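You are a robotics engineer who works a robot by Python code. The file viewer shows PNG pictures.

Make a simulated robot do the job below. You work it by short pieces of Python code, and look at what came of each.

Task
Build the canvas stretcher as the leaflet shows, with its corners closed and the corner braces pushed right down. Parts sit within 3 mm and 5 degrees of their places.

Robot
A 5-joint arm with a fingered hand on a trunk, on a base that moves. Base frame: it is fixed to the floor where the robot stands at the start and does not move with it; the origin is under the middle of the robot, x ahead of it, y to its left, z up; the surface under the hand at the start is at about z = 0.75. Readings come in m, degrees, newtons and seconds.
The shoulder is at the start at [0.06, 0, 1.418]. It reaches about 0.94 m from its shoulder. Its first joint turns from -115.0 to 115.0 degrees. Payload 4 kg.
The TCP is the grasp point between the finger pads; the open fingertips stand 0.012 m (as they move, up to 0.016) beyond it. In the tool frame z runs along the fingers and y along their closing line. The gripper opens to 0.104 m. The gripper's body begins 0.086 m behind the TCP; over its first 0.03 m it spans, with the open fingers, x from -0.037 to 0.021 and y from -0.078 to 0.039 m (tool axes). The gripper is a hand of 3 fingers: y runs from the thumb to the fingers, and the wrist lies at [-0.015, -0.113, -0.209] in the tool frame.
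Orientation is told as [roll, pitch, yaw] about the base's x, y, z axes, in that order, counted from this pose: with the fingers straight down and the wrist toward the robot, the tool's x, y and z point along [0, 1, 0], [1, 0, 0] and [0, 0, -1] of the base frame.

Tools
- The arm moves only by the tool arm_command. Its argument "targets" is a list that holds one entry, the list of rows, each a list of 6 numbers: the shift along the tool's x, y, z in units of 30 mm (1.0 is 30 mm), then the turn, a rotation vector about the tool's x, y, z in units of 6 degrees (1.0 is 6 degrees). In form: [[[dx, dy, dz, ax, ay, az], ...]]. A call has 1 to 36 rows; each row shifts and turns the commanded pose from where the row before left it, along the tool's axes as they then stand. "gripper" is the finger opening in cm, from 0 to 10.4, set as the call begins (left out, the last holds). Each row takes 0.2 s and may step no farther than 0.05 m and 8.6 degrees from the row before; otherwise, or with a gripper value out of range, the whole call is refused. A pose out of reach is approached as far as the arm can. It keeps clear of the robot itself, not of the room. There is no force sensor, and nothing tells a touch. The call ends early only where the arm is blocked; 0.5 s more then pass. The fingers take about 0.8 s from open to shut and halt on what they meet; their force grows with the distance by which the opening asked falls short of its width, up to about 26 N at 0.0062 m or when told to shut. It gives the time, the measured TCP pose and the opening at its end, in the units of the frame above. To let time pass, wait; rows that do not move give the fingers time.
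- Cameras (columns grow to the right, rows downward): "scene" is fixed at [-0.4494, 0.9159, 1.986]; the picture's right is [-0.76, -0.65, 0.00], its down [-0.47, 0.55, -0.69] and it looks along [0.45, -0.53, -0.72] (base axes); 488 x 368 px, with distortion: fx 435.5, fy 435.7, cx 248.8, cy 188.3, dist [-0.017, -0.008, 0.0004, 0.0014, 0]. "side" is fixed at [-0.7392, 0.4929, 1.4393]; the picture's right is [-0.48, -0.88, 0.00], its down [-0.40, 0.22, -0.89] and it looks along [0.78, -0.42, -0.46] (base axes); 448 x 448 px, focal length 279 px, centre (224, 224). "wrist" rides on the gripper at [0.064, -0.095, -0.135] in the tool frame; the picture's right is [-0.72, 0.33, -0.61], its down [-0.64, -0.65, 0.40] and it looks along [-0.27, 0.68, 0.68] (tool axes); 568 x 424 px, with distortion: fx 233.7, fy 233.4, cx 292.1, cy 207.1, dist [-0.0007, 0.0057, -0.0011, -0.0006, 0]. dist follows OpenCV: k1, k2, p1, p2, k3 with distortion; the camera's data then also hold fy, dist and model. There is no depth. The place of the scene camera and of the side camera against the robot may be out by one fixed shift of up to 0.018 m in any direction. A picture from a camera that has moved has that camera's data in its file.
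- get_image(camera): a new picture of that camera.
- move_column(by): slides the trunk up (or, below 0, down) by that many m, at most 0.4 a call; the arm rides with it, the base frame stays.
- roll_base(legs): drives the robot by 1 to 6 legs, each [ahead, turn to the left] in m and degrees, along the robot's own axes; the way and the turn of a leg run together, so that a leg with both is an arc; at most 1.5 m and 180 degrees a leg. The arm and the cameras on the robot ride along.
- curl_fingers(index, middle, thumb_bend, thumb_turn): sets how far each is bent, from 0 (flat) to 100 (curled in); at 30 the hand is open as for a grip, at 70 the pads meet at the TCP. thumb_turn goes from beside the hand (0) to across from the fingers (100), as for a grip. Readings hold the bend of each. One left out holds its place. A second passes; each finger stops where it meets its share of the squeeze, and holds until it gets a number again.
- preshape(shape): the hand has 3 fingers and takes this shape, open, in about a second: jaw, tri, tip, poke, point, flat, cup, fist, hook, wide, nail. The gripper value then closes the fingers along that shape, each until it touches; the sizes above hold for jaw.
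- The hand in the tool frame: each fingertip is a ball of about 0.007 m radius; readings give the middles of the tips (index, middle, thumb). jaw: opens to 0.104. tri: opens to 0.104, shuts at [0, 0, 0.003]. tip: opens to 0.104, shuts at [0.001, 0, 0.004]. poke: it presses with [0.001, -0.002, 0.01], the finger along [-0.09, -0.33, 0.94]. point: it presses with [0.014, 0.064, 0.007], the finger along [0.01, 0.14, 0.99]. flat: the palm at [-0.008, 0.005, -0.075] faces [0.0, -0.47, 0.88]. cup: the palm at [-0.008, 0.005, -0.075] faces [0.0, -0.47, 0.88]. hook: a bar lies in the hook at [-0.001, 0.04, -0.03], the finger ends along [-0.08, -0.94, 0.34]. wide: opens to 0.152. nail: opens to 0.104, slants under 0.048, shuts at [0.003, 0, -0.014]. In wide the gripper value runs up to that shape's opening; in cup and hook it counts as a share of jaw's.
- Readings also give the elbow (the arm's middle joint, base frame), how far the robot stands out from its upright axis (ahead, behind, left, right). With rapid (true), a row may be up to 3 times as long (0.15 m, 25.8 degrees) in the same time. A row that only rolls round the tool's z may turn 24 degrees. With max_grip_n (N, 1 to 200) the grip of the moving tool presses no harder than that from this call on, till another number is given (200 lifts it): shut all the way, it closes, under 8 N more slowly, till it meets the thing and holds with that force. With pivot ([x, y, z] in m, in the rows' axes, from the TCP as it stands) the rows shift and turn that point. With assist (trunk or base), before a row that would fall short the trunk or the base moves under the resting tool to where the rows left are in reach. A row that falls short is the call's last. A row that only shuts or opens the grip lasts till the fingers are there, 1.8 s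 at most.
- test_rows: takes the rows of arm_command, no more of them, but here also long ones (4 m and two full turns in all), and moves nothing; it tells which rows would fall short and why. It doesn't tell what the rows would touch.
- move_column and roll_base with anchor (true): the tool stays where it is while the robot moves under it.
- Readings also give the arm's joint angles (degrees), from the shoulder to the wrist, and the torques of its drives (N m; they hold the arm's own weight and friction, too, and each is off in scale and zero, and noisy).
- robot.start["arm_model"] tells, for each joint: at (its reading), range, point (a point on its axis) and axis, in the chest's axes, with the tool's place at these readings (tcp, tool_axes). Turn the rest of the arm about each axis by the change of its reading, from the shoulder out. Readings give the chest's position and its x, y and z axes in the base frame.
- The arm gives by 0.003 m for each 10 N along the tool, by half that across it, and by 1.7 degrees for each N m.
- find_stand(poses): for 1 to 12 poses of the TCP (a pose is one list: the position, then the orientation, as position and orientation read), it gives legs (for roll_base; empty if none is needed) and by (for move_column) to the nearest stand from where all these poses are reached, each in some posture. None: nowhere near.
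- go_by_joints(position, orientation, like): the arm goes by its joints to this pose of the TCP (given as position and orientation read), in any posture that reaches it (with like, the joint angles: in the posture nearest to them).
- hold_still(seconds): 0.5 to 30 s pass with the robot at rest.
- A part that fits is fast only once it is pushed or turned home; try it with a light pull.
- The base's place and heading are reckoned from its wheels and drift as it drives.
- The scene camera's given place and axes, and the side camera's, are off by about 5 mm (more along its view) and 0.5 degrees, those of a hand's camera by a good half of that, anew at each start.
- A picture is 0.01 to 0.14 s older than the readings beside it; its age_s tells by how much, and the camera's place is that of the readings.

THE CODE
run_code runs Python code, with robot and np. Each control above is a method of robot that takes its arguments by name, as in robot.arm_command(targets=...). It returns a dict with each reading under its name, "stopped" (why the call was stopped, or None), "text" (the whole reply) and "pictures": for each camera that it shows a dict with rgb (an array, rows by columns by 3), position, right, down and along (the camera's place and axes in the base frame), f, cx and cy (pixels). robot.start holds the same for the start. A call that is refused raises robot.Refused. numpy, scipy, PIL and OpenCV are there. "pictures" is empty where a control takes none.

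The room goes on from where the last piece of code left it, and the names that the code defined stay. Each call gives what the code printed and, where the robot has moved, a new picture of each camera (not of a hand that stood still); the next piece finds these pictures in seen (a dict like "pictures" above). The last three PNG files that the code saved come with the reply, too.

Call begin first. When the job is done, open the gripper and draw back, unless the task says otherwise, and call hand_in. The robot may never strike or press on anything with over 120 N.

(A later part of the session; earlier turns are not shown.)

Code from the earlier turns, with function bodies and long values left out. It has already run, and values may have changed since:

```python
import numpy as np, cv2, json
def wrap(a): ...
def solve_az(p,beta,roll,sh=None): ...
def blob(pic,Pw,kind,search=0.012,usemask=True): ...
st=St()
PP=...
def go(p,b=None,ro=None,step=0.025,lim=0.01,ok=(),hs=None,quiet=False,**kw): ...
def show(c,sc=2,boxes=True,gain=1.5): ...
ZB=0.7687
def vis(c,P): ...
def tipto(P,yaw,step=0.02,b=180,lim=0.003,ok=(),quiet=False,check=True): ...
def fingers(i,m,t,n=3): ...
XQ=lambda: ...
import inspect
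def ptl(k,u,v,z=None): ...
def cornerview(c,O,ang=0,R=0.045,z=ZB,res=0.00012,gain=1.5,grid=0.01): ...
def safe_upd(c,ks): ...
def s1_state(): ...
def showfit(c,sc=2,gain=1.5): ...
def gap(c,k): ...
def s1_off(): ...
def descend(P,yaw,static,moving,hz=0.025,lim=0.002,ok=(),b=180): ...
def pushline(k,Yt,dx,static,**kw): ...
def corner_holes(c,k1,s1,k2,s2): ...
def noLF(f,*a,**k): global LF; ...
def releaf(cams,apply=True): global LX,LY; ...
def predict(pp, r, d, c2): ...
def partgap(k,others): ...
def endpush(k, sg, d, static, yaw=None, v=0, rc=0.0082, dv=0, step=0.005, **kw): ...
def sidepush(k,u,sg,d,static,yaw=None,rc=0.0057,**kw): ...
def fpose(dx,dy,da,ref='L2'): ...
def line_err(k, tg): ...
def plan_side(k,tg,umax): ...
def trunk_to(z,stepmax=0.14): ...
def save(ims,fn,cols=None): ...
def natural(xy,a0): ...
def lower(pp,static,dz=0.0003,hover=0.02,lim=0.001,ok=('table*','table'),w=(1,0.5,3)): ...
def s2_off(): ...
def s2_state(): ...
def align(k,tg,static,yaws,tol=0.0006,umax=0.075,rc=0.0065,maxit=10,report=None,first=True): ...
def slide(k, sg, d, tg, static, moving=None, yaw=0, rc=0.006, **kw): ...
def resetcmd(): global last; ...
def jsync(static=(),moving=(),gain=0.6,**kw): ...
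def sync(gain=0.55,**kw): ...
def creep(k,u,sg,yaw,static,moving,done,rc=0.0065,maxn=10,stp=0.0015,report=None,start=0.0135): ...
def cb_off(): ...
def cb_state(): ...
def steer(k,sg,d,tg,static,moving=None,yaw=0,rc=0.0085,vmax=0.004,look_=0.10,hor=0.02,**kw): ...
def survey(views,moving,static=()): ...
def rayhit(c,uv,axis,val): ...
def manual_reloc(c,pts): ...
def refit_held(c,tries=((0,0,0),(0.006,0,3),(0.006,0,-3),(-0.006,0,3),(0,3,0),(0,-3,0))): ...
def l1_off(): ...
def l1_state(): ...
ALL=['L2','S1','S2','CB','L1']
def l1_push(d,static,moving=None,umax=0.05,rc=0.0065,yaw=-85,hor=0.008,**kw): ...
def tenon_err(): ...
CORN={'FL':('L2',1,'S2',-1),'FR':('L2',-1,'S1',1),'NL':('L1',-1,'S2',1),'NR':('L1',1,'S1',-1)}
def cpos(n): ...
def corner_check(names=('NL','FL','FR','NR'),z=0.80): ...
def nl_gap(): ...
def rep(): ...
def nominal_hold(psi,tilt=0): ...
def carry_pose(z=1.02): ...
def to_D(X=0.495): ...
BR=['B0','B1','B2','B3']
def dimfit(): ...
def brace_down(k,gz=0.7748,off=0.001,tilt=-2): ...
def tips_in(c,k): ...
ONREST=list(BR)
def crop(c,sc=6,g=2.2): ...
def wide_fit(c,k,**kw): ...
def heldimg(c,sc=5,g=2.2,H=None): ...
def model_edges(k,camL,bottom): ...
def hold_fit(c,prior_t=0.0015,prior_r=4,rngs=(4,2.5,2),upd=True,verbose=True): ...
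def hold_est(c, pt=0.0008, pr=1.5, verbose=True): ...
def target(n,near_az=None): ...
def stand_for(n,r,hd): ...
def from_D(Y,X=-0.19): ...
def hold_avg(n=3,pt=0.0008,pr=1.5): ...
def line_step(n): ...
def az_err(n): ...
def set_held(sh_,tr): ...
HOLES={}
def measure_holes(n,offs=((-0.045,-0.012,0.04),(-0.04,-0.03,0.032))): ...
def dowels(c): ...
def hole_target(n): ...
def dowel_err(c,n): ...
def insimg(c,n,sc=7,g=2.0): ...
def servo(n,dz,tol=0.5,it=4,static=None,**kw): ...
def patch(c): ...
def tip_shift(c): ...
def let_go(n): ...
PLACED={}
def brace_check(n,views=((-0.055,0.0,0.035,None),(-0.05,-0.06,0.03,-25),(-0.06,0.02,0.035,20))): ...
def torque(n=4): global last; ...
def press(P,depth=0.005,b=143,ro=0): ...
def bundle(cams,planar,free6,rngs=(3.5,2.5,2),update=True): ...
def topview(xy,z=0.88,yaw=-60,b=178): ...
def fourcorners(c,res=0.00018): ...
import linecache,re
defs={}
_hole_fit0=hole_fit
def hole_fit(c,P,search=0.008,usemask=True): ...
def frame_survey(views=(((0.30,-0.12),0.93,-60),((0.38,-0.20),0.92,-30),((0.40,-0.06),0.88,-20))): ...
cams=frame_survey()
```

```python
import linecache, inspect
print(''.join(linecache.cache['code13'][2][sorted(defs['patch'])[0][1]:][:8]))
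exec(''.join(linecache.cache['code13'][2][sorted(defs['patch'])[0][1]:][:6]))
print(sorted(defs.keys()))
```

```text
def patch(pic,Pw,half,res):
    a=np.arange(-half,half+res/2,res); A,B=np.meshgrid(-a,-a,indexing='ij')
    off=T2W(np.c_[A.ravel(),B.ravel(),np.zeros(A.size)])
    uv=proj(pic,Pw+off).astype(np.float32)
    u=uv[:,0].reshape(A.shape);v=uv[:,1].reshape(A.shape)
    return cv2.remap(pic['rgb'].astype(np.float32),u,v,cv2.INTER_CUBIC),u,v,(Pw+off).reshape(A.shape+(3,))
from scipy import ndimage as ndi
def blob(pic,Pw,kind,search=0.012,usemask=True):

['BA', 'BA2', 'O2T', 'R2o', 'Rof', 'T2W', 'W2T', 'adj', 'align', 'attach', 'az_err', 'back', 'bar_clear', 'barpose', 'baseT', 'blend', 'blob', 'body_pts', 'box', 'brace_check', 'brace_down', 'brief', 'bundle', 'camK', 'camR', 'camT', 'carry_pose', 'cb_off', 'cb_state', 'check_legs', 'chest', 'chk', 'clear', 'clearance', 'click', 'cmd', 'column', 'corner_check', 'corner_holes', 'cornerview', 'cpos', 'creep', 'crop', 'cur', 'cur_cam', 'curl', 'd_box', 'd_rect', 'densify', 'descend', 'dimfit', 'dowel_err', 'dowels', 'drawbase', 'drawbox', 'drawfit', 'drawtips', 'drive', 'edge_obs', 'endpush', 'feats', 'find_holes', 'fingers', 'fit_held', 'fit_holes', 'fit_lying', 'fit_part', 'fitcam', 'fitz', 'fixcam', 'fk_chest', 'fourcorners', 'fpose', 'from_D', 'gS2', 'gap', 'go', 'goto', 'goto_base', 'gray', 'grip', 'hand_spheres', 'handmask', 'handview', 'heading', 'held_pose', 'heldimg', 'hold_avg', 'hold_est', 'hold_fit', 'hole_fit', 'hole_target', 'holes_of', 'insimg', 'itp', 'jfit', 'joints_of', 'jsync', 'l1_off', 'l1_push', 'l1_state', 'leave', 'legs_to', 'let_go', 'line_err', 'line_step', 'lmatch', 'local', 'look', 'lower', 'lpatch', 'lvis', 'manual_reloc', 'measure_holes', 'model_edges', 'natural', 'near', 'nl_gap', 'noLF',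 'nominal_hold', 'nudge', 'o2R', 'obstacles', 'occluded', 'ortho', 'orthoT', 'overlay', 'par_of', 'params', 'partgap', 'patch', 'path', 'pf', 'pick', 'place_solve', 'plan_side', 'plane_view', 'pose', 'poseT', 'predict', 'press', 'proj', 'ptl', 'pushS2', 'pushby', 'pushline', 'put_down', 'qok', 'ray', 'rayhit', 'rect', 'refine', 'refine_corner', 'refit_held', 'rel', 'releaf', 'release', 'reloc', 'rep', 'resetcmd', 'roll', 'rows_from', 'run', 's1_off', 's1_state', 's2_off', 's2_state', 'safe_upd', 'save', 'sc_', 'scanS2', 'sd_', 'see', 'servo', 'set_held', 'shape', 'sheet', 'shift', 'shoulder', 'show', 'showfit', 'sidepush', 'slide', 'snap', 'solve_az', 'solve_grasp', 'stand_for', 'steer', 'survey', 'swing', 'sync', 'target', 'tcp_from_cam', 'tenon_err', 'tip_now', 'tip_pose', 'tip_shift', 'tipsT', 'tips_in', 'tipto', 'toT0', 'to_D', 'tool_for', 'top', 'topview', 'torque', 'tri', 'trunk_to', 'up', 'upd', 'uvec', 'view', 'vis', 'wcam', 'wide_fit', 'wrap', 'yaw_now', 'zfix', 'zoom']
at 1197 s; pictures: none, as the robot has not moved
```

```python
def src(name):
    f=globals()[name]
    try:
        co=f.__code__
        L=linecache.cache[co.co_filename][2]
        i=co.co_firstlineno-1
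        out=[L[i]]; i+=1
        while i<len(L) and (L[i].startswith(' ') or L[i].strip()==''):
            out.append(L[i]); i+=1
        print(''.join(out).rstrip())
    except Exception as e: print(name,'ERR',e)
for n in ['frame_survey','corner_check','corner_holes','cpos','fourcorners','cornerview','creep','nudge','leave','descend','fingers','tipto','tip_pose','ptl','gap','jsync','jfit','sync','resetcmd','reloc','topview','goto','go','swing','look','see','save']:
    src(n)
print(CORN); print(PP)
```

```text
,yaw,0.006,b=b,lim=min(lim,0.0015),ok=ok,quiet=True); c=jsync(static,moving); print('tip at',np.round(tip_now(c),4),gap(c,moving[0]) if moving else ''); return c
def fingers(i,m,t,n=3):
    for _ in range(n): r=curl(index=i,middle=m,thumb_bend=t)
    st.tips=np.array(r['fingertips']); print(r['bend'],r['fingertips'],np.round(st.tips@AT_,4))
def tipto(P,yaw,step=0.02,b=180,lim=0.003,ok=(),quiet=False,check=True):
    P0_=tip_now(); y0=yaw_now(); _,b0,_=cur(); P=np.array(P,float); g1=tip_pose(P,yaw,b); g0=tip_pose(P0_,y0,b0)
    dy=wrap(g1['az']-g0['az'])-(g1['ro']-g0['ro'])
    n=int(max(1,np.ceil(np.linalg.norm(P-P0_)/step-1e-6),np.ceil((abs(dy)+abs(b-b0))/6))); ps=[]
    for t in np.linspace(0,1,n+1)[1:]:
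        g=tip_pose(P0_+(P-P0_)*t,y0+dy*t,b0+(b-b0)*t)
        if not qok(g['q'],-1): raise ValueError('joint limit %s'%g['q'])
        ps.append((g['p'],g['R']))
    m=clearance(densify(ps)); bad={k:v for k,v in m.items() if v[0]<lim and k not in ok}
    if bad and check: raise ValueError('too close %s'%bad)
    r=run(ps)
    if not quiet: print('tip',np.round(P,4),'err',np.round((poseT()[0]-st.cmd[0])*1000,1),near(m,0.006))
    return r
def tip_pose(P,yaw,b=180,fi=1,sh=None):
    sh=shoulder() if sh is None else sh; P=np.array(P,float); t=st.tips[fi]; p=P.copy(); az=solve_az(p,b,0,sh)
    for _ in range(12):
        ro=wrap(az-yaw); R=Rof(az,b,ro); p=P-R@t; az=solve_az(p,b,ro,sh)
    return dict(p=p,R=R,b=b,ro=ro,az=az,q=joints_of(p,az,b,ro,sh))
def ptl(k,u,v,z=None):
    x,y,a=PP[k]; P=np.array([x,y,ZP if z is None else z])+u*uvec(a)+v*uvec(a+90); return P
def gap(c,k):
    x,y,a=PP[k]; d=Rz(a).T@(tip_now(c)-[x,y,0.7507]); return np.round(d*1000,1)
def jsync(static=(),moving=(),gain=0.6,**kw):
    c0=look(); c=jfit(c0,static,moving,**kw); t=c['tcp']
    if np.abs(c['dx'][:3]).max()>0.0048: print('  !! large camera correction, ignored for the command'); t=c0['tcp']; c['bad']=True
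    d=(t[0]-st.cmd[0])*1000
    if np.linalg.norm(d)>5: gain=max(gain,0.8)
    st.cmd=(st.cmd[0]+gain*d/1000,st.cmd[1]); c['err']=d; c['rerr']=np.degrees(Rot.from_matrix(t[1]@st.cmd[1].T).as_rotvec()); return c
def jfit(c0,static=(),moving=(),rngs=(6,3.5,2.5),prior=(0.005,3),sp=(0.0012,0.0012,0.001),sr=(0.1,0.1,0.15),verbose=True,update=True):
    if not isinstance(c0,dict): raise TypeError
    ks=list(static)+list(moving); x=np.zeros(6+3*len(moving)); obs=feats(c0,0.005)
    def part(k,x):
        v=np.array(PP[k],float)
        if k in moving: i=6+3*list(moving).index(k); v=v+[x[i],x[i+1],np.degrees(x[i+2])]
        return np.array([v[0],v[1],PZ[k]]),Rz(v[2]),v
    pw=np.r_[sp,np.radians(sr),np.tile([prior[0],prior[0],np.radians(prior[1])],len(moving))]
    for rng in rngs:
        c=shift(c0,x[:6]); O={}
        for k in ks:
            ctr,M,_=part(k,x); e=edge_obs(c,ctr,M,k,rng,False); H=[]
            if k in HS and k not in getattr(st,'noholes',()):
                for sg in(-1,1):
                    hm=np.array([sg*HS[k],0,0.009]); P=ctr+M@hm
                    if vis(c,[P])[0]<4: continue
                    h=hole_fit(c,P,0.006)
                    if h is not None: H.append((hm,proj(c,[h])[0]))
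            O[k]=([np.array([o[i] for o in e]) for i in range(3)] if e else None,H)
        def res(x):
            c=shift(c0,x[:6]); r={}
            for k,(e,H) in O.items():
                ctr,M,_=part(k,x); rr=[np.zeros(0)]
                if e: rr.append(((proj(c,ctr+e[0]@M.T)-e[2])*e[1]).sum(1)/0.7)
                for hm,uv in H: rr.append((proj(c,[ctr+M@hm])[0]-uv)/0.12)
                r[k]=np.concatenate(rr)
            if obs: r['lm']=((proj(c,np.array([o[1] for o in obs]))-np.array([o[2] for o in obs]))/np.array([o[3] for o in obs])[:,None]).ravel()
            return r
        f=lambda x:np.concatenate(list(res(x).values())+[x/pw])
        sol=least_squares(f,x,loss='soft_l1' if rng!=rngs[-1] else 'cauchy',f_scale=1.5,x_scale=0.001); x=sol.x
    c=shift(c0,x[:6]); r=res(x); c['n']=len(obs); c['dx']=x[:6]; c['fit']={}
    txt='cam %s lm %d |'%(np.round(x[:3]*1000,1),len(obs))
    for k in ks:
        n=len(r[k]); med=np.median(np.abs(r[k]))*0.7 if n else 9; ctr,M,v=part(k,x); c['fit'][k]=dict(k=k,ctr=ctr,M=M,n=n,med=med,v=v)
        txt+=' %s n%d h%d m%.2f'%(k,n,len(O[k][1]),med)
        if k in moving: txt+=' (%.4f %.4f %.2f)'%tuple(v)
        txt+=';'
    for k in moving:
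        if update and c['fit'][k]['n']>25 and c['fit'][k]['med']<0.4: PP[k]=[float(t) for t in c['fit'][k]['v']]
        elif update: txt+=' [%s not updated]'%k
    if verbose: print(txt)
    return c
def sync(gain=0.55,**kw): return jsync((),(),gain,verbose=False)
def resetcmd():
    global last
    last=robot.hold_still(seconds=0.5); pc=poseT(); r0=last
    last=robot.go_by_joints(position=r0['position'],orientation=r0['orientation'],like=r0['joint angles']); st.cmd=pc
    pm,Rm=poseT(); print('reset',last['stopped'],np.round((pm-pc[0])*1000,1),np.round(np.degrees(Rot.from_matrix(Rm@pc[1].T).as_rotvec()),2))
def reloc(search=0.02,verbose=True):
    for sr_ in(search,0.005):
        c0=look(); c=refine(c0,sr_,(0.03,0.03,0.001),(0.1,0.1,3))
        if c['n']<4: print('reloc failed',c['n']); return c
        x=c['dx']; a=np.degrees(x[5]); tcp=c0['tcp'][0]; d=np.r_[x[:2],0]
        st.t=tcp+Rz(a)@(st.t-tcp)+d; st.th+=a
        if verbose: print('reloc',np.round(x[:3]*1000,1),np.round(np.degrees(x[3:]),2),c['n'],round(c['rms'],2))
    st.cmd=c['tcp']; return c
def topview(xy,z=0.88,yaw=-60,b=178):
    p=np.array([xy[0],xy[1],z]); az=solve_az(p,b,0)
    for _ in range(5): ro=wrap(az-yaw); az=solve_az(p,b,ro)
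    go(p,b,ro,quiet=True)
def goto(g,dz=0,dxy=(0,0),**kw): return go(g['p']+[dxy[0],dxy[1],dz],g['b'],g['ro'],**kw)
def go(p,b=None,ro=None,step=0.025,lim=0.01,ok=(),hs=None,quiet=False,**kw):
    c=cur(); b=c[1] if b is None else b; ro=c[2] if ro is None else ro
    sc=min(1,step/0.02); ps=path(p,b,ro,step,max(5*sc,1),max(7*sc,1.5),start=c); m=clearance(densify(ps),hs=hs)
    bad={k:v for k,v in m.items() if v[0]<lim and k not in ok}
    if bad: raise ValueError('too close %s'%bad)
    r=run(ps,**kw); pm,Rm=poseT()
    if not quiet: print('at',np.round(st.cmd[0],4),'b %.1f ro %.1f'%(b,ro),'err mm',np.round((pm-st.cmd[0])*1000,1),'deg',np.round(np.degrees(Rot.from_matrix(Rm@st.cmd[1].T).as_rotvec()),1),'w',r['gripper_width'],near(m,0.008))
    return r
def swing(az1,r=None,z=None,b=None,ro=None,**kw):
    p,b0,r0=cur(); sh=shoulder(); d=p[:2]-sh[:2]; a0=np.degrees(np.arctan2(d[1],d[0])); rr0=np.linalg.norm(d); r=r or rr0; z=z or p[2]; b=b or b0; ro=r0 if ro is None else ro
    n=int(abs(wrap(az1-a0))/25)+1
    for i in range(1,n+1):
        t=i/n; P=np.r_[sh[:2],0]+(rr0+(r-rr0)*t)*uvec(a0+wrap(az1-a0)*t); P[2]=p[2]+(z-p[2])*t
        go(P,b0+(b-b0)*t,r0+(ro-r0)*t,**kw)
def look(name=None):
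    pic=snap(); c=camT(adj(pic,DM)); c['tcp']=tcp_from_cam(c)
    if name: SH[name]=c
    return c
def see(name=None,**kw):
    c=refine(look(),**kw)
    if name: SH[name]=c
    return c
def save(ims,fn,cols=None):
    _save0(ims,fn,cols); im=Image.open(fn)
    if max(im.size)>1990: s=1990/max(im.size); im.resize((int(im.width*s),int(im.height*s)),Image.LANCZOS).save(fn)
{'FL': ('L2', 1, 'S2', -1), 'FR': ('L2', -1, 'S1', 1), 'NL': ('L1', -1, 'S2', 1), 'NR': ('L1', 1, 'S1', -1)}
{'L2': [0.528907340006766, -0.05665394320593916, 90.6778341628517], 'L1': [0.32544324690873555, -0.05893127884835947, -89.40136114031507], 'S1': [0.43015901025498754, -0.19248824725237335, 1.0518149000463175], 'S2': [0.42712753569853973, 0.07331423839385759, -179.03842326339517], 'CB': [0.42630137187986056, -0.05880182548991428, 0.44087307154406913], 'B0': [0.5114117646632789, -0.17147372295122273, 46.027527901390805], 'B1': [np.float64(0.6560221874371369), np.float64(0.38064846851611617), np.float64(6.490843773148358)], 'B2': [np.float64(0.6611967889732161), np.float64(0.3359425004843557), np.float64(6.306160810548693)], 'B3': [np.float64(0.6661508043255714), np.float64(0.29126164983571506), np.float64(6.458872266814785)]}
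at 1197 s; pictures: none, as the robot has not moved
```

```python
for n in ['frame_survey','corner_check','corner_holes','cpos','fourcorners','cornerview','creep','nudge','leave','descend']:
    src(n)
```

```text
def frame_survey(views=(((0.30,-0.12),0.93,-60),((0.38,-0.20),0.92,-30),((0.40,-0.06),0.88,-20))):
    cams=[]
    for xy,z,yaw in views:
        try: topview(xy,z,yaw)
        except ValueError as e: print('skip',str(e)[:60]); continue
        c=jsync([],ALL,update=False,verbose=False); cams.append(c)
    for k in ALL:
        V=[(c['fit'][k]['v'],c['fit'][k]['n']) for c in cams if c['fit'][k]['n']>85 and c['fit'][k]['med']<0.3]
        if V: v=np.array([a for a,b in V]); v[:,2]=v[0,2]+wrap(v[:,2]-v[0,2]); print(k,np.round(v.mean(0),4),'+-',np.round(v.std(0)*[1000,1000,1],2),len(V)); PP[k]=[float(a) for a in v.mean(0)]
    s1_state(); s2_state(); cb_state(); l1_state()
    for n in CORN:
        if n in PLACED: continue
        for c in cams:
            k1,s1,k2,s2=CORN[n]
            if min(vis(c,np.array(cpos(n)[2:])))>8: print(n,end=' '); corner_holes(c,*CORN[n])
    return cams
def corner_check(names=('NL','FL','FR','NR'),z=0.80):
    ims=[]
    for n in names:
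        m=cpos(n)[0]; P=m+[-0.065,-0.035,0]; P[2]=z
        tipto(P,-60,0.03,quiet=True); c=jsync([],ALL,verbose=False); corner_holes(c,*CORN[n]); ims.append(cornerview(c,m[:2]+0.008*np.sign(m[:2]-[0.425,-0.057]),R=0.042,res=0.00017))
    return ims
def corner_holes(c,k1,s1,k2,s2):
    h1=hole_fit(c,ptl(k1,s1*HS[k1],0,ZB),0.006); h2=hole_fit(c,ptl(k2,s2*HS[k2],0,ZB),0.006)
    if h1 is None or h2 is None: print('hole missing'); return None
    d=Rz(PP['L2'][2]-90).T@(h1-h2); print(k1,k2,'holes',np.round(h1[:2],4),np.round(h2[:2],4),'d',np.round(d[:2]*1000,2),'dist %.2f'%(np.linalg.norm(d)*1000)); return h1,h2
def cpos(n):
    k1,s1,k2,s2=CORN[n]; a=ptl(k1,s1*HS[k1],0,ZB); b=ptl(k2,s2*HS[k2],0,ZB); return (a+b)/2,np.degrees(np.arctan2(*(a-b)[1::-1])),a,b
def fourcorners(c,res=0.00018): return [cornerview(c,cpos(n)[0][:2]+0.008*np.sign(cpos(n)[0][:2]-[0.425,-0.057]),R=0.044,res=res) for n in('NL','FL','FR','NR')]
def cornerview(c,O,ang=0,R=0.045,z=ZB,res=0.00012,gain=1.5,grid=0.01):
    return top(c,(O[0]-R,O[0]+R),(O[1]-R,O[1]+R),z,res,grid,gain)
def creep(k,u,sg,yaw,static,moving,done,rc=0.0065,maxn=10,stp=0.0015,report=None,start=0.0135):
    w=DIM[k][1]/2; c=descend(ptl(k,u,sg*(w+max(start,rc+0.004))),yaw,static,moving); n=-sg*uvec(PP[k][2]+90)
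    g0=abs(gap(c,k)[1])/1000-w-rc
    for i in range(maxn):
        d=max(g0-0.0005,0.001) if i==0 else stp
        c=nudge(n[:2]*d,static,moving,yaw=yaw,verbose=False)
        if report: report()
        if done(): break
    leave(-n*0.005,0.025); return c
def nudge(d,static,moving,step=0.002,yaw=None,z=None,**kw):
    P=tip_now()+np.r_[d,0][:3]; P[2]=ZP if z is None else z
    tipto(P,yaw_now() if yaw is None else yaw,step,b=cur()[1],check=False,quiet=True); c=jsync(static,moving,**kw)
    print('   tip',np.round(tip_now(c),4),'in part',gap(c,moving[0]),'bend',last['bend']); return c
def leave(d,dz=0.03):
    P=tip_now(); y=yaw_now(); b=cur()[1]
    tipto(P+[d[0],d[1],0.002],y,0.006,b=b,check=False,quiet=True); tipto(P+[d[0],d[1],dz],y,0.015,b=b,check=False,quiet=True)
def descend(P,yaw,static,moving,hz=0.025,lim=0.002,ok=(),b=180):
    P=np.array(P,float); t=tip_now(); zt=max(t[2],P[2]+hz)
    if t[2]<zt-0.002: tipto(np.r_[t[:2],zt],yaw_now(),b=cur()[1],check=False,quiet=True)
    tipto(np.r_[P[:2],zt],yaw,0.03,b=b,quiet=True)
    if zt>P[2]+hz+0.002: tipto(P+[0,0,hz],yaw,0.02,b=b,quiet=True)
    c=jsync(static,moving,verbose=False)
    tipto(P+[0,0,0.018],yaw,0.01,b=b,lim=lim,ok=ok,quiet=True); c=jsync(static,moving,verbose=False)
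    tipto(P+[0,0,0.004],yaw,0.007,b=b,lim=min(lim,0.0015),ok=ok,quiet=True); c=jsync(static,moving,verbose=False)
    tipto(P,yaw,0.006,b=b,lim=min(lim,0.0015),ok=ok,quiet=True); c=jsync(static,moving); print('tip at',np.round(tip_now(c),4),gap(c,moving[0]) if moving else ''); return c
at 1197 s; pictures: none, as the robot has not moved
```

```python
for n in ['carry_pose','to_D','from_D','brace_down','wide_fit','attach','hold_est','hold_avg','hold_fit','set_held','stand_for','line_step','az_err','measure_holes']:
    src(n)
```

```text
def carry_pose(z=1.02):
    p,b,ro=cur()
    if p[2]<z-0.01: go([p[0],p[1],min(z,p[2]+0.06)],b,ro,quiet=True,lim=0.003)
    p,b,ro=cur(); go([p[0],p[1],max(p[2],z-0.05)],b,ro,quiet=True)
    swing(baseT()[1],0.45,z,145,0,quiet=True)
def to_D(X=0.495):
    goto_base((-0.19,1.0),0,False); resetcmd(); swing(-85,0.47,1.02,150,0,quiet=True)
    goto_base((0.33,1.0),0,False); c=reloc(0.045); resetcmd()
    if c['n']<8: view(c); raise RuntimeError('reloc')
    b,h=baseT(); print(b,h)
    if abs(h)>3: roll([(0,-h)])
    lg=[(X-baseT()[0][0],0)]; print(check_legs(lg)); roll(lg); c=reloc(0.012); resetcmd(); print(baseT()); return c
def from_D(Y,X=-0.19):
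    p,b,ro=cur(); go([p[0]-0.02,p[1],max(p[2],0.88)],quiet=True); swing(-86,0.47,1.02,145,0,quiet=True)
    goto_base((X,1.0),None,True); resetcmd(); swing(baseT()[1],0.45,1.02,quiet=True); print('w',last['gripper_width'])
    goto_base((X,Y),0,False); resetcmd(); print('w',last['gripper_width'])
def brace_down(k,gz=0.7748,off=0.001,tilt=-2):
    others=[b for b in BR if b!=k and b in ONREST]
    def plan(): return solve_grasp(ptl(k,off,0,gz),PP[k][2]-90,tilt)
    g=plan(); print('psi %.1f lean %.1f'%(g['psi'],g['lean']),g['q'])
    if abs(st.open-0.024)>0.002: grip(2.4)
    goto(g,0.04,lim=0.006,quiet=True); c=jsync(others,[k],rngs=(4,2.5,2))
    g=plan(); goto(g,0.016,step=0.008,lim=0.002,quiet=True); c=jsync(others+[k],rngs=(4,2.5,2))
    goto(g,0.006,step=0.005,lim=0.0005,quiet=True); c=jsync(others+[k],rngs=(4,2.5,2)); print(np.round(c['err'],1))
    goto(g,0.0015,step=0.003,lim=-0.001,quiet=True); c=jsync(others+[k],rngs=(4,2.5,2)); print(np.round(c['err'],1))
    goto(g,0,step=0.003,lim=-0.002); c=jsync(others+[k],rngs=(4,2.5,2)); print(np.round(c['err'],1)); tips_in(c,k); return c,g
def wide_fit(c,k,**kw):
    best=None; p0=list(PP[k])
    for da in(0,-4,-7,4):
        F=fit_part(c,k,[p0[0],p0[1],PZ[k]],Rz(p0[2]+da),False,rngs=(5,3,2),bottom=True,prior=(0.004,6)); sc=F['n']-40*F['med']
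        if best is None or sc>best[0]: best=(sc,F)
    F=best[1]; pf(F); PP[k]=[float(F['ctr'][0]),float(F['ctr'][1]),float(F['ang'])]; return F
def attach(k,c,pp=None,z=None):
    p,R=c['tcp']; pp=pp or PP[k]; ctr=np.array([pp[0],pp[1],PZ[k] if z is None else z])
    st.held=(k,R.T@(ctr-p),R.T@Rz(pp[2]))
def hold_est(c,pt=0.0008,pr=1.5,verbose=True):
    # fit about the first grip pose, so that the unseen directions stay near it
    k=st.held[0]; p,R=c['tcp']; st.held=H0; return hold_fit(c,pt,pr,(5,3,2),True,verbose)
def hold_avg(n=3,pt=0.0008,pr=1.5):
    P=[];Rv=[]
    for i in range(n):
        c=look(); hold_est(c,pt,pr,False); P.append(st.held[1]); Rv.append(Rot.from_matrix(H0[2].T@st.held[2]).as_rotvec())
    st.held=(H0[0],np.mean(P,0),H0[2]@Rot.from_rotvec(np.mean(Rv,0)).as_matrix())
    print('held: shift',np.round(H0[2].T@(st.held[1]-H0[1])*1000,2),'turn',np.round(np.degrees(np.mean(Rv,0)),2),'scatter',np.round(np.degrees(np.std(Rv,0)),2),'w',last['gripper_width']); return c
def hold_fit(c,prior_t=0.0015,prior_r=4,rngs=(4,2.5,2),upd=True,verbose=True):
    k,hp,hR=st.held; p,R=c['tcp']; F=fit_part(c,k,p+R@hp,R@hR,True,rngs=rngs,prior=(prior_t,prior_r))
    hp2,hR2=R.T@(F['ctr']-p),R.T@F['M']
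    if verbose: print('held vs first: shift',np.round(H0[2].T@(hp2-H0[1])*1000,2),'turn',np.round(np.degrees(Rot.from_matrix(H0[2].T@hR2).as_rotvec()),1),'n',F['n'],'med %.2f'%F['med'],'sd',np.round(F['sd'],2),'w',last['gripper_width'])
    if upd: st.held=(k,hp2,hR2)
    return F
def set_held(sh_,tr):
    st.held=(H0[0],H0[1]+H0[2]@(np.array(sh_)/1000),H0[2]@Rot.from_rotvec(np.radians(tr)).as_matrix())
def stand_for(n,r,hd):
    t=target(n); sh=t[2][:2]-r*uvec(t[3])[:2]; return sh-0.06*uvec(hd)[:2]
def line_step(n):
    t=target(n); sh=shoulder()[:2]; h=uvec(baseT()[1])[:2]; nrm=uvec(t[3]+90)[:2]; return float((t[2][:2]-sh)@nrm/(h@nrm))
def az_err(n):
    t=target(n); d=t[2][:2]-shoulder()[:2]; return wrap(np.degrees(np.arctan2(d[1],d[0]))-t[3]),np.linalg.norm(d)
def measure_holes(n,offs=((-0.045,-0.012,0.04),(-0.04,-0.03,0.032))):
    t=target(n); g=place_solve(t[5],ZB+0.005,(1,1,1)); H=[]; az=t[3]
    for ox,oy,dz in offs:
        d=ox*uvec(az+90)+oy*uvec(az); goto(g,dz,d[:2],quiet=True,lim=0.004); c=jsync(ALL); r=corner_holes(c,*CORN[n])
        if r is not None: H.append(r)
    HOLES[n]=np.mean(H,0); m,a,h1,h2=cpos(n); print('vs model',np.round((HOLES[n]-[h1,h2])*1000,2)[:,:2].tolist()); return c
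at 1197 s; pictures: none, as the robot has not moved
```

```python
for n in ['servo','place_solve','hole_target','holes_of','tip_shift','let_go','brace_check','insimg','dowel_err','press','bundle']:
    src(n)
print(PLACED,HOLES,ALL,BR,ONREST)
```

```text
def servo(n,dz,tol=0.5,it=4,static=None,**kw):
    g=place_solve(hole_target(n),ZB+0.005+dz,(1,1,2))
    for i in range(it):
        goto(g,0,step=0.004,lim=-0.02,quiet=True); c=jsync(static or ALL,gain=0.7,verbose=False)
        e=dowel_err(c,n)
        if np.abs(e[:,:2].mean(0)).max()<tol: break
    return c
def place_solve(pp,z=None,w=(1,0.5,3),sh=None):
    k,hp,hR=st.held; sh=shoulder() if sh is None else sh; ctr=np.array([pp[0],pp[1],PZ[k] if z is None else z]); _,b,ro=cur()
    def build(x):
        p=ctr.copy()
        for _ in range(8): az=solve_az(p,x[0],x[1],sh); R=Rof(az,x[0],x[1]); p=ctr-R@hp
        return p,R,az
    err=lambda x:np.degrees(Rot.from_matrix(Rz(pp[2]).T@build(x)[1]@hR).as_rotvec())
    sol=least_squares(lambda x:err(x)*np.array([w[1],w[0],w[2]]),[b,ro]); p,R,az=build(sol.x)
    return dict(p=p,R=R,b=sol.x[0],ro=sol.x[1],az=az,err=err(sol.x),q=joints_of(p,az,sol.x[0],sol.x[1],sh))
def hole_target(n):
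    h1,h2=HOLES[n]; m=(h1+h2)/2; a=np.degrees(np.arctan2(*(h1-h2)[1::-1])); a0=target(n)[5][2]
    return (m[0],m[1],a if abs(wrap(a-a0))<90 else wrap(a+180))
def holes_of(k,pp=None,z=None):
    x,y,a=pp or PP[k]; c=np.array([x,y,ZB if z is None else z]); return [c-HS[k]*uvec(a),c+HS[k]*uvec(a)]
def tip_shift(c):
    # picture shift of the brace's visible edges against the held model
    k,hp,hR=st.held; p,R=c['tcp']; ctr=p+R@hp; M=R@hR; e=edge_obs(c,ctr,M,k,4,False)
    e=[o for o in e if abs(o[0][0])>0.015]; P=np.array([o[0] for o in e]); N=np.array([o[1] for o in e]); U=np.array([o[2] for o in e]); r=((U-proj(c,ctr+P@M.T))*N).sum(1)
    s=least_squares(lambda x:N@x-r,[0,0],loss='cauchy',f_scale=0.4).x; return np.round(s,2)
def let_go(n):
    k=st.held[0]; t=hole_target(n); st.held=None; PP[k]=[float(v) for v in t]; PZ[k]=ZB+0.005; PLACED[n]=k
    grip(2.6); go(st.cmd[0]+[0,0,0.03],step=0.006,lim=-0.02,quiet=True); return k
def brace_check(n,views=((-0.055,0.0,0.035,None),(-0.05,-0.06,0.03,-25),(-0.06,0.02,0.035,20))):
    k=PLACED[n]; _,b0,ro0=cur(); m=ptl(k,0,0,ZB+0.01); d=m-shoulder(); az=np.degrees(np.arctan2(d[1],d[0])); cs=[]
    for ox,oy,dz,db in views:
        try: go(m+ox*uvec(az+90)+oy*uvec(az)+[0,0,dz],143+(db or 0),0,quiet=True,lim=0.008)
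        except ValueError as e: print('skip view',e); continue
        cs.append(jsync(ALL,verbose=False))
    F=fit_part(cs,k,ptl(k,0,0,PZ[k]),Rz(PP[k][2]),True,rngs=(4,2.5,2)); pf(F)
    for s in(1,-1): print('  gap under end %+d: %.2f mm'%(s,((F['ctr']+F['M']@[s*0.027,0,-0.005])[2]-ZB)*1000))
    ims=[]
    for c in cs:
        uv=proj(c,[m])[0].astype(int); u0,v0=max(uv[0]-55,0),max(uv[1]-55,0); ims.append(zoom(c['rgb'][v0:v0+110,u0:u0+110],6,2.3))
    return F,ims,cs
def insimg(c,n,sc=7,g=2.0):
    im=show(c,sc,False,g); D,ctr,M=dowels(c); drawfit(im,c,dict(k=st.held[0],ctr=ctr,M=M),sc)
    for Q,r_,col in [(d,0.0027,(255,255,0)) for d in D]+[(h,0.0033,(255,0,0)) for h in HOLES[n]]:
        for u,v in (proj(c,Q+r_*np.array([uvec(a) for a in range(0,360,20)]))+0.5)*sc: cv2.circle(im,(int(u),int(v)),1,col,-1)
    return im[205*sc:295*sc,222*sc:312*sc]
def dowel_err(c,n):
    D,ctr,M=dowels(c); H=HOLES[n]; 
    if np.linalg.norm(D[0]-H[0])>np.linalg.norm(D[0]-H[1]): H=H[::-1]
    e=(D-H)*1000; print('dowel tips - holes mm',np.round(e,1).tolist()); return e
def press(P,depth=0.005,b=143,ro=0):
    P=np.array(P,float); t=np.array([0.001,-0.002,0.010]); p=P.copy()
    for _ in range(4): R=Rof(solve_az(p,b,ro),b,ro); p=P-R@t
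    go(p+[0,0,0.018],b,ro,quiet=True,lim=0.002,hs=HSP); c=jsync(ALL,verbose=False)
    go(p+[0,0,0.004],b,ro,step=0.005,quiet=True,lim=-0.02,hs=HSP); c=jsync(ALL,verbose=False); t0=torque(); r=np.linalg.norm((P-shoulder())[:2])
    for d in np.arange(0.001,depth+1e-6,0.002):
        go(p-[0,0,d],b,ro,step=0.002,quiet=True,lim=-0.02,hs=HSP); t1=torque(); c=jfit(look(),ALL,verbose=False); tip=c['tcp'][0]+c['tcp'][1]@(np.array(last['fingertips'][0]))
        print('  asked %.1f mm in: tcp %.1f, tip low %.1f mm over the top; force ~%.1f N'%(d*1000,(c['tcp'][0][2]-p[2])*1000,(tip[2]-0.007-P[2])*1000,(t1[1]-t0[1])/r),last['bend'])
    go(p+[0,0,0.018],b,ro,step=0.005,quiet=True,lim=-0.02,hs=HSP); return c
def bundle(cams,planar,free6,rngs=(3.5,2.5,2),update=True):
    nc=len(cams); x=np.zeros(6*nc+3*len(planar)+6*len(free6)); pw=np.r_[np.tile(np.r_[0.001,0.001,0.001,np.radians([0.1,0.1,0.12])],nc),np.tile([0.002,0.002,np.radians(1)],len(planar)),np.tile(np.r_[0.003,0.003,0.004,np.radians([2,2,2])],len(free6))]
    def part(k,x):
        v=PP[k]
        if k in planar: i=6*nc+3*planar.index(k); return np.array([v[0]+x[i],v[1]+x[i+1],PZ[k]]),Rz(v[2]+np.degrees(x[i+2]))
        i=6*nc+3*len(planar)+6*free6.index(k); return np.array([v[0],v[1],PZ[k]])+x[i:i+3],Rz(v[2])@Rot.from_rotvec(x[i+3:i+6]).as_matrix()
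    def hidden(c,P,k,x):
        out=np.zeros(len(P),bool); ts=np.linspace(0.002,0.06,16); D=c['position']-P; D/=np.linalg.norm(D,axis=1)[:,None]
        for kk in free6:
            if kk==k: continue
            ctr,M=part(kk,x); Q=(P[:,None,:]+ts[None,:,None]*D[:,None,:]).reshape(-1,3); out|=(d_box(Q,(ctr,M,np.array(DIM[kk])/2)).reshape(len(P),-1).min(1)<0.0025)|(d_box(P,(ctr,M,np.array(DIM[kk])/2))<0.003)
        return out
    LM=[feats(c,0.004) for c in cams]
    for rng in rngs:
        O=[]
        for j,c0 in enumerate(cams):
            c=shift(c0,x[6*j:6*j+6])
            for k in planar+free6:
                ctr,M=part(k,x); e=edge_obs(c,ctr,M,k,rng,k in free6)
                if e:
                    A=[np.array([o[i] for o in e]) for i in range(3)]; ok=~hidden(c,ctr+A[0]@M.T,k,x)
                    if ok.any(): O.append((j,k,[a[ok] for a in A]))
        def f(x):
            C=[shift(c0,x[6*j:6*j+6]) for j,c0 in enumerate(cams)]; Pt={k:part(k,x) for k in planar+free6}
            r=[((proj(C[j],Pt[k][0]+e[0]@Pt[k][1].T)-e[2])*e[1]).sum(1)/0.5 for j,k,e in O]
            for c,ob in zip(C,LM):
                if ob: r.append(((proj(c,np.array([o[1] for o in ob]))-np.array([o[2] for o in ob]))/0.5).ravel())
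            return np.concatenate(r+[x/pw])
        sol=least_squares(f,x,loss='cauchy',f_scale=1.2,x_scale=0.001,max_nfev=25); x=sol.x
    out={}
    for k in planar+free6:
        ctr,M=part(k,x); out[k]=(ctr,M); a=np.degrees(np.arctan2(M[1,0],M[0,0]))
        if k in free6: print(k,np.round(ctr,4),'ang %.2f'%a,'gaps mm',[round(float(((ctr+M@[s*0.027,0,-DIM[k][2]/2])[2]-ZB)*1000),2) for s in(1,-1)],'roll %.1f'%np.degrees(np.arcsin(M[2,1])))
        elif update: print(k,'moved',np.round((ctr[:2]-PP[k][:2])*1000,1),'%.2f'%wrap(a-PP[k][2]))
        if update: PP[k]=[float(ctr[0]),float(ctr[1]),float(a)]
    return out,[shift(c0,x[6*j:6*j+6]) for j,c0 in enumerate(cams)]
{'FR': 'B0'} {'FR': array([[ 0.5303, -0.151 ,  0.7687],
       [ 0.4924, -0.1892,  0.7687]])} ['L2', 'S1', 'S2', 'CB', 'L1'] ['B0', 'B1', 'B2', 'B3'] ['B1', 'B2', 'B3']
at 1197 s; pictures: none, as the robot has not moved
```

```python
cams=frame_survey()
c=cams[-1]
save(fourcorners(c),'c.png',2)
save([show(c,2)],'v.png')
```

```text
L2 [ 0.5288 -0.0576 90.6925] +- [0.02 0.31 0.07] 3
S1 [ 0.4291 -0.1925  1.1592] +- [0.01 0.11 0.05] 2
S2 [   0.4255    0.0735 -179.0226] +- [0.05 0.04 0.02] 2
CB [ 0.4259 -0.0587  0.4643] +- [0.1  0.11 0.04] 3
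L1 [  0.3249  -0.0597 -89.3932] +- [0.1  0.12 0.03] 3
S1 rel: to go -0.6 mm; outward offset far 0.9 near 2.5 mm; ang 0.47
S2 rel: to go -0.3 mm; outward offset far 0.9 near -0.1 mm; ang 0.28
CB rel: to go 0.9 mm; left of line far -0.2 near 0.6 mm; ang -0.23
L1 rel: to go left -0.3 right 0.1 mm; left of line 0.4 mm; ang -0.09
FL L2 S2 holes [0.528 0.036] [0.4896 0.0747] d [ 37.95 -39.13] dist 54.51
FL L2 S2 holes [0.5279 0.036 ] [0.4896 0.0746] d [ 37.87 -39.02] dist 54.38
NL L1 S2 holes [0.324  0.0342] [0.3615 0.0725] d [-37.97 -37.88] dist 53.64
NL L1 S2 holes [0.3236 0.0341] [0.3614 0.0724] d [-38.24 -37.85] dist 53.80
NR L1 S1 holes [ 0.3258 -0.1538] [ 0.3649 -0.1939] d [-38.61  40.55] dist 55.99
NR L1 S1 holes [ 0.3258 -0.1537] [ 0.3649 -0.1939] d [-38.62  40.65] dist 56.08
at 1203 s; pictures: scene, wrist, side, c.png, v.png
```

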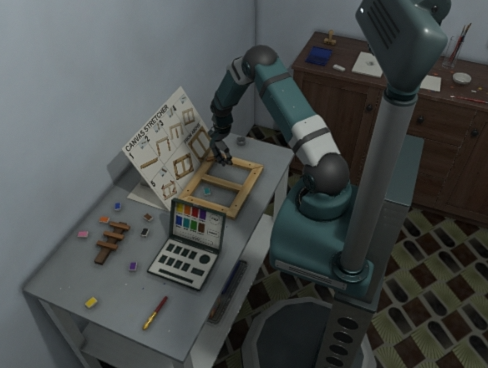

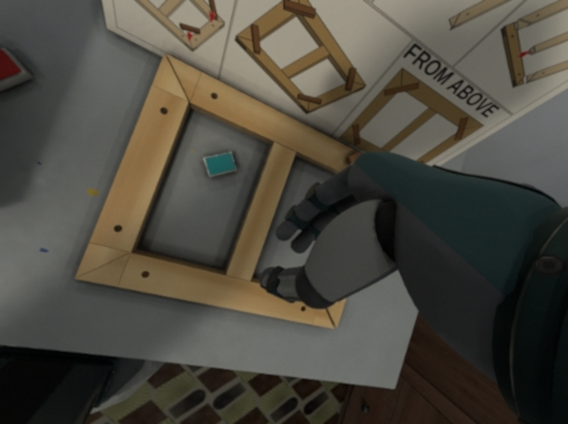

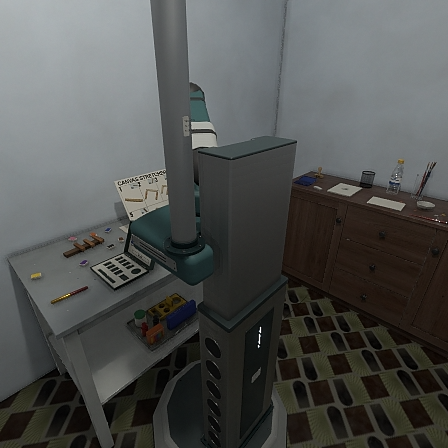

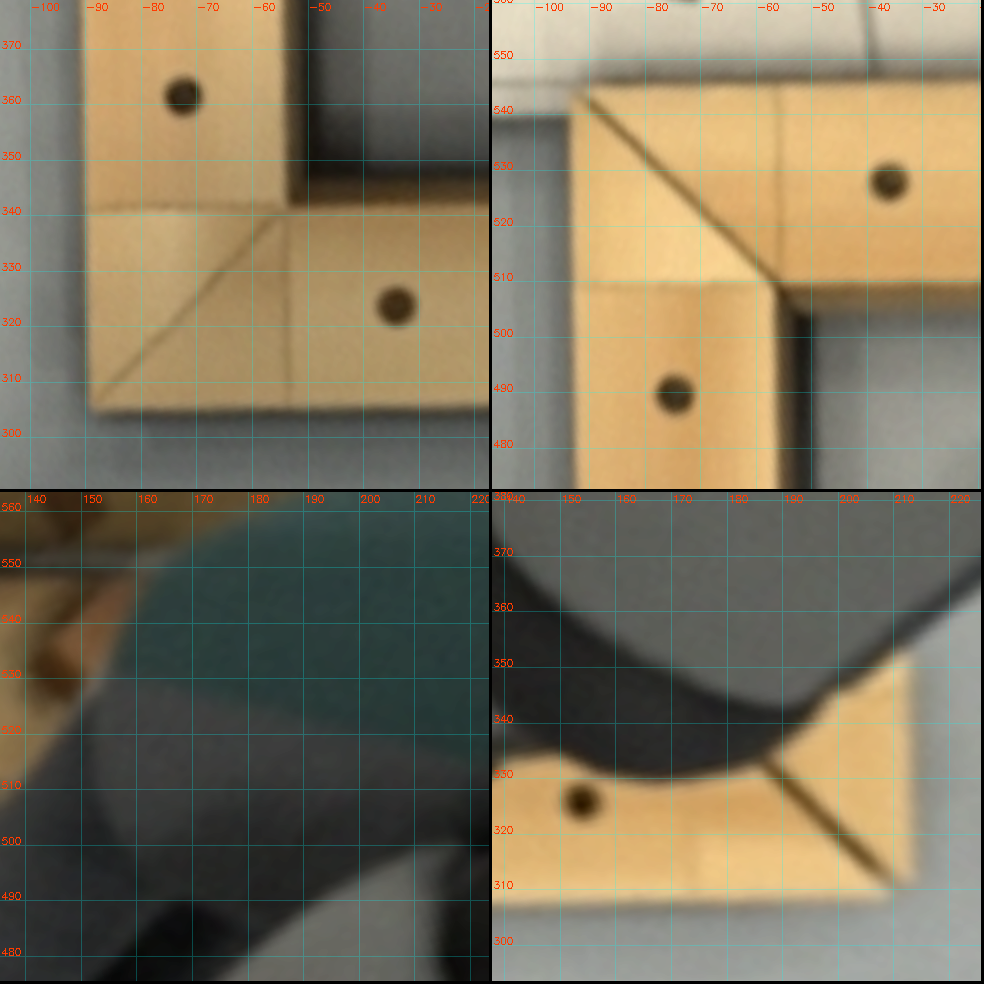

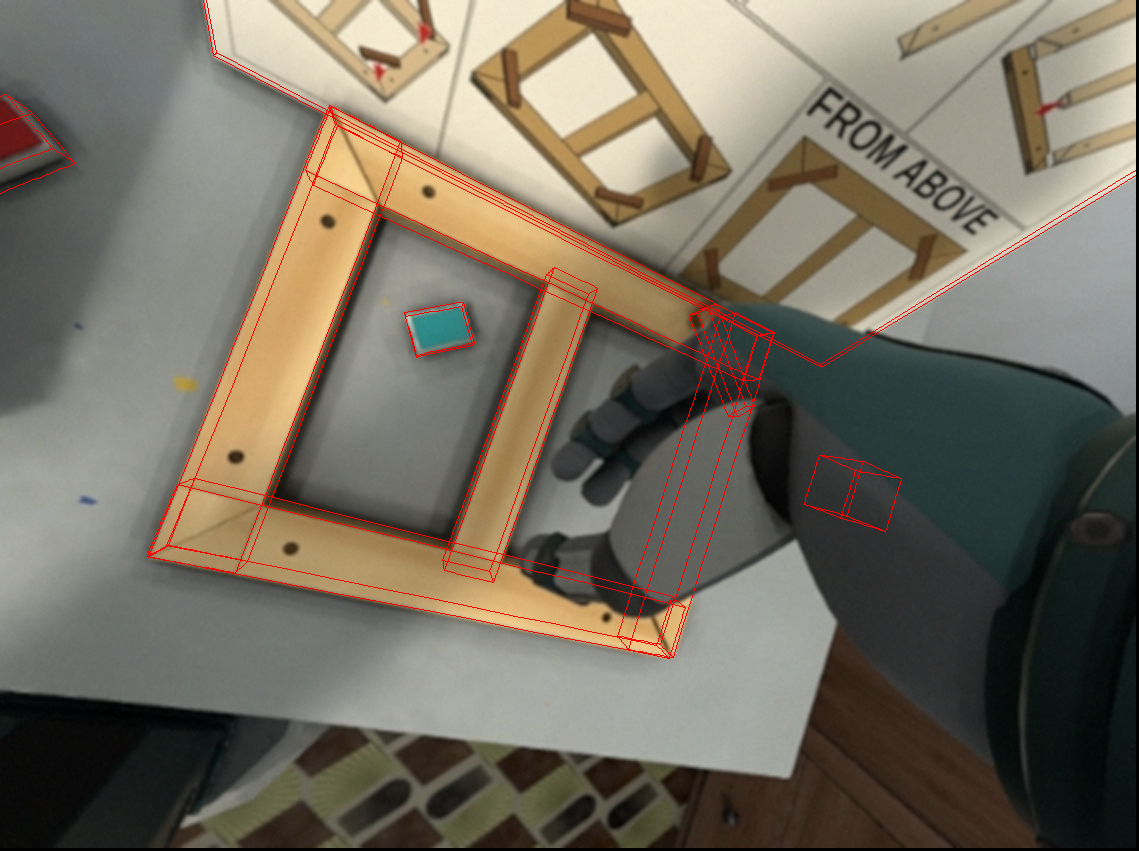

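```python
fingers(46,15,100)
def rp():
    s1_state(); 
c=creep('S1',-0.055,-1,-20,['L1','CB','S2'],['S1','L2'],lambda:False,rc=0.006,maxn=3,stp=0.0012,report=rp)
c=jsync([],ALL); 
for n in('NR','NL','FL'):
    try: corner_holes(c,*CORN[n])
    except Exception as e: print(e)
save([show(c,2)],'v.png')
```

```text
[46.0, 15.0, 100.0, 96.0] [[0.005, 0.0377, 0.004], [-0.0113, 0.0842, -0.0035], [-0.0038, 0.0241, -0.0169]] [0.0259 0.0479 0.001 ]
cam [-0.8  1.1  0.3] lm 1 | L1 n103 h1 m0.14; CB n65 h0 m0.16; S2 n0 h0 m9.00; S1 n87 h0 m0.10 (0.4295 -0.1923 1.18); L2 n20 h0 m0.43 (0.5246 -0.0594 93.53); [L2 not updated]
tip at [ 0.3749 -0.2246  0.7602] [-55.3 -31.1   9.5]
   tip [ 0.3738 -0.2194  0.7606] in part [-56.8 -25.8   9.9] bend [46.0, 15.0, 100.0, 96.0]
S1 rel: to go -1.7 mm; outward offset far 2.0 near 2.5 mm; ang 0.16
   tip [ 0.3734 -0.2184  0.7605] in part [-57.3 -24.9   9.8] bend [46.0, 15.0, 100.0, 96.0]
S1 rel: to go -1.9 mm; outward offset far 2.0 near 2.6 mm; ang 0.16
   tip [ 0.3737 -0.2164  0.7604] in part [-56.8 -24.8   9.7] bend [46.0, 15.0, 100.0, 96.0]
S1 rel: to go -2.1 mm; outward offset far 2.2 near -0.0 mm; ang -0.63
cam [ 0.1  0.4 -0.8] lm 1 | L2 n38 h0 m0.49 (0.5267 -0.0607 93.12); S1 n91 h1 m0.09 (0.4304 -0.1921 0.50); S2 n0 h0 m9.00 (0.4255 0.0735 -179.02); CB n75 h0 m0.17 (0.4292 -0.0601 0.49); L1 n114 h1 m0.11 (0.3265 -0.0607 -89.37); [L2 not updated] [S2 not updated]
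L1 S1 holes [ 0.3275 -0.1547] [ 0.3664 -0.1926] d [-38.27  38.56] dist 54.33
hole missing
hole missing
at 1215 s; pictures: scene, wrist, side, v.png
```

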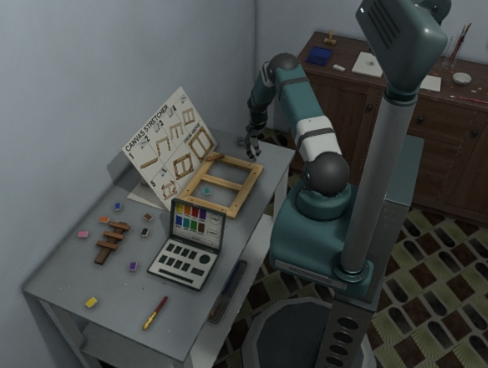

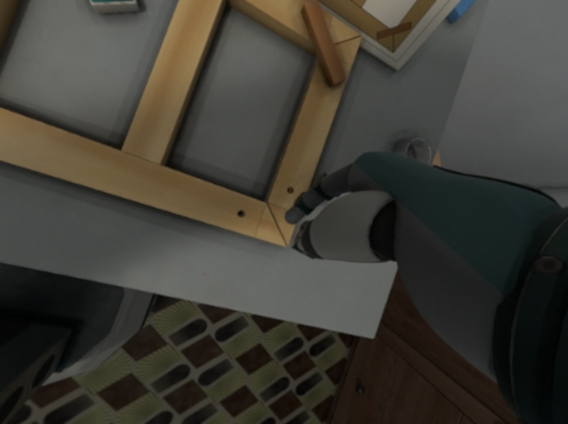

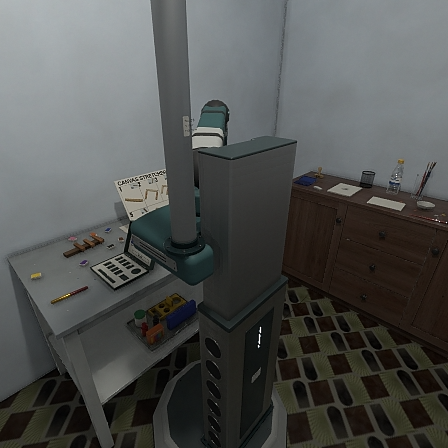

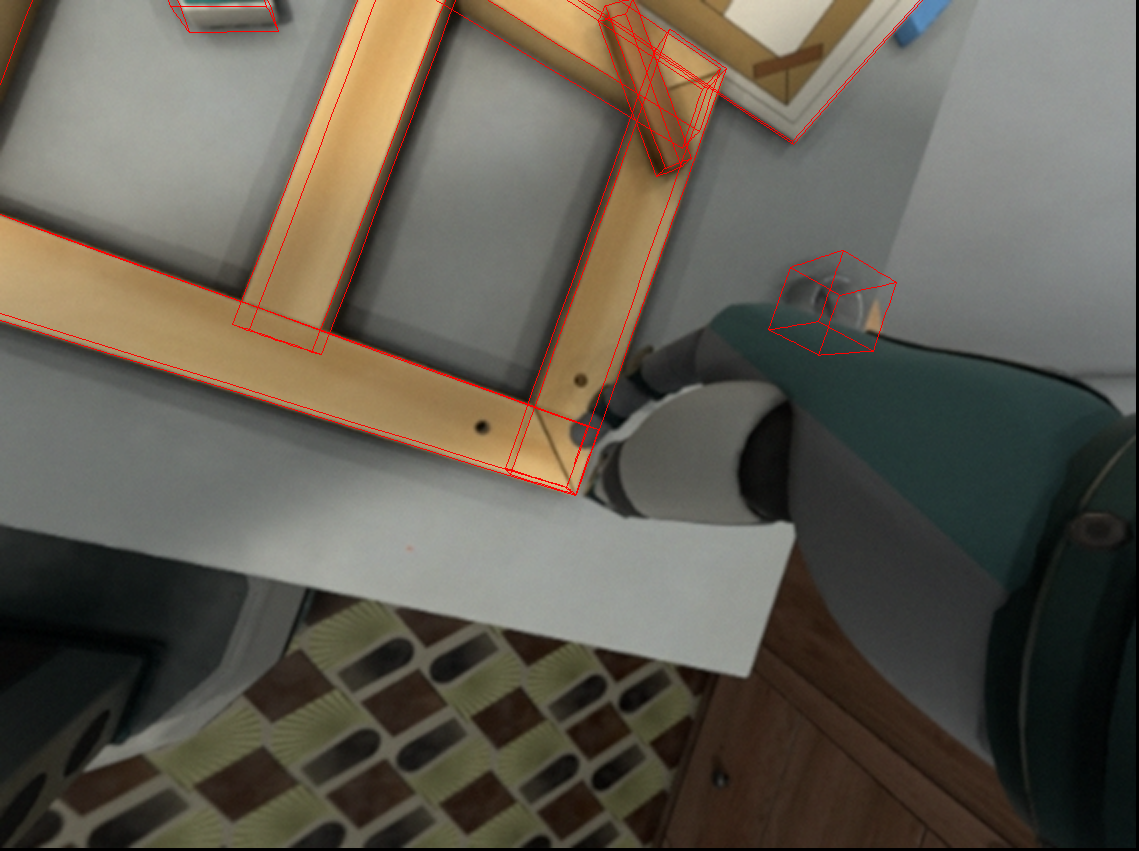

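```python
tipto([0.36,-0.20,0.84],-30,0.03,quiet=True)
cams=frame_survey()
c=cams[0]
save(fourcorners(c),'c.png',2)
```

```text
L2 [ 0.5288 -0.0578 90.6842] +- [0.05 0.12 0.05] 3
S1 [ 0.4288 -0.1915  0.2534] +- [0. 0. 0.] 1
S2 [   0.4255    0.0736 -179.0285] +- [0.01 0.01 0.  ] 2
CB [ 0.4271 -0.0586  0.4605] +- [0.88 0.04 0.04] 2
L1 [  0.3249  -0.0597 -89.4033] +- [0.07 0.02 0.03] 3
S1 rel: to go -0.4 mm; outward offset far 1.2 near -0.3 mm; ang -0.43
S2 rel: to go -0.3 mm; outward offset far 1.1 near 0.1 mm; ang 0.29
CB rel: to go -0.3 mm; left of line far 0.1 near 0.8 mm; ang -0.22
L1 rel: to go left -0.3 right 0.1 mm; left of line 0.6 mm; ang -0.09
FL L2 S2 holes [0.5278 0.0361] [0.4895 0.0747] d [ 37.85 -39.01] dist 54.36
FL L2 S2 holes [0.5279 0.036 ] [0.4897 0.0746] d [ 37.75 -39.1 ] dist 54.35
NL L1 S2 holes [0.3238 0.0342] [0.3614 0.0725] d [-38.08 -37.83] dist 53.68
NL L1 S2 holes [0.3238 0.0342] [0.3614 0.0725] d [-38.15 -37.8 ] dist 53.70
NR L1 S1 holes [ 0.3256 -0.1537] [ 0.3648 -0.1919] d [-38.67  38.64] dist 54.67
NR L1 S1 holes [ 0.3258 -0.1538] [ 0.365 -0.192] d [-38.74  38.68] dist 54.74
NR L1 S1 holes [ 0.3258 -0.1538] [ 0.365 -0.192] d [-38.66  38.69] dist 54.70
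at 1220 s; pictures: scene, wrist, side, c.png
```

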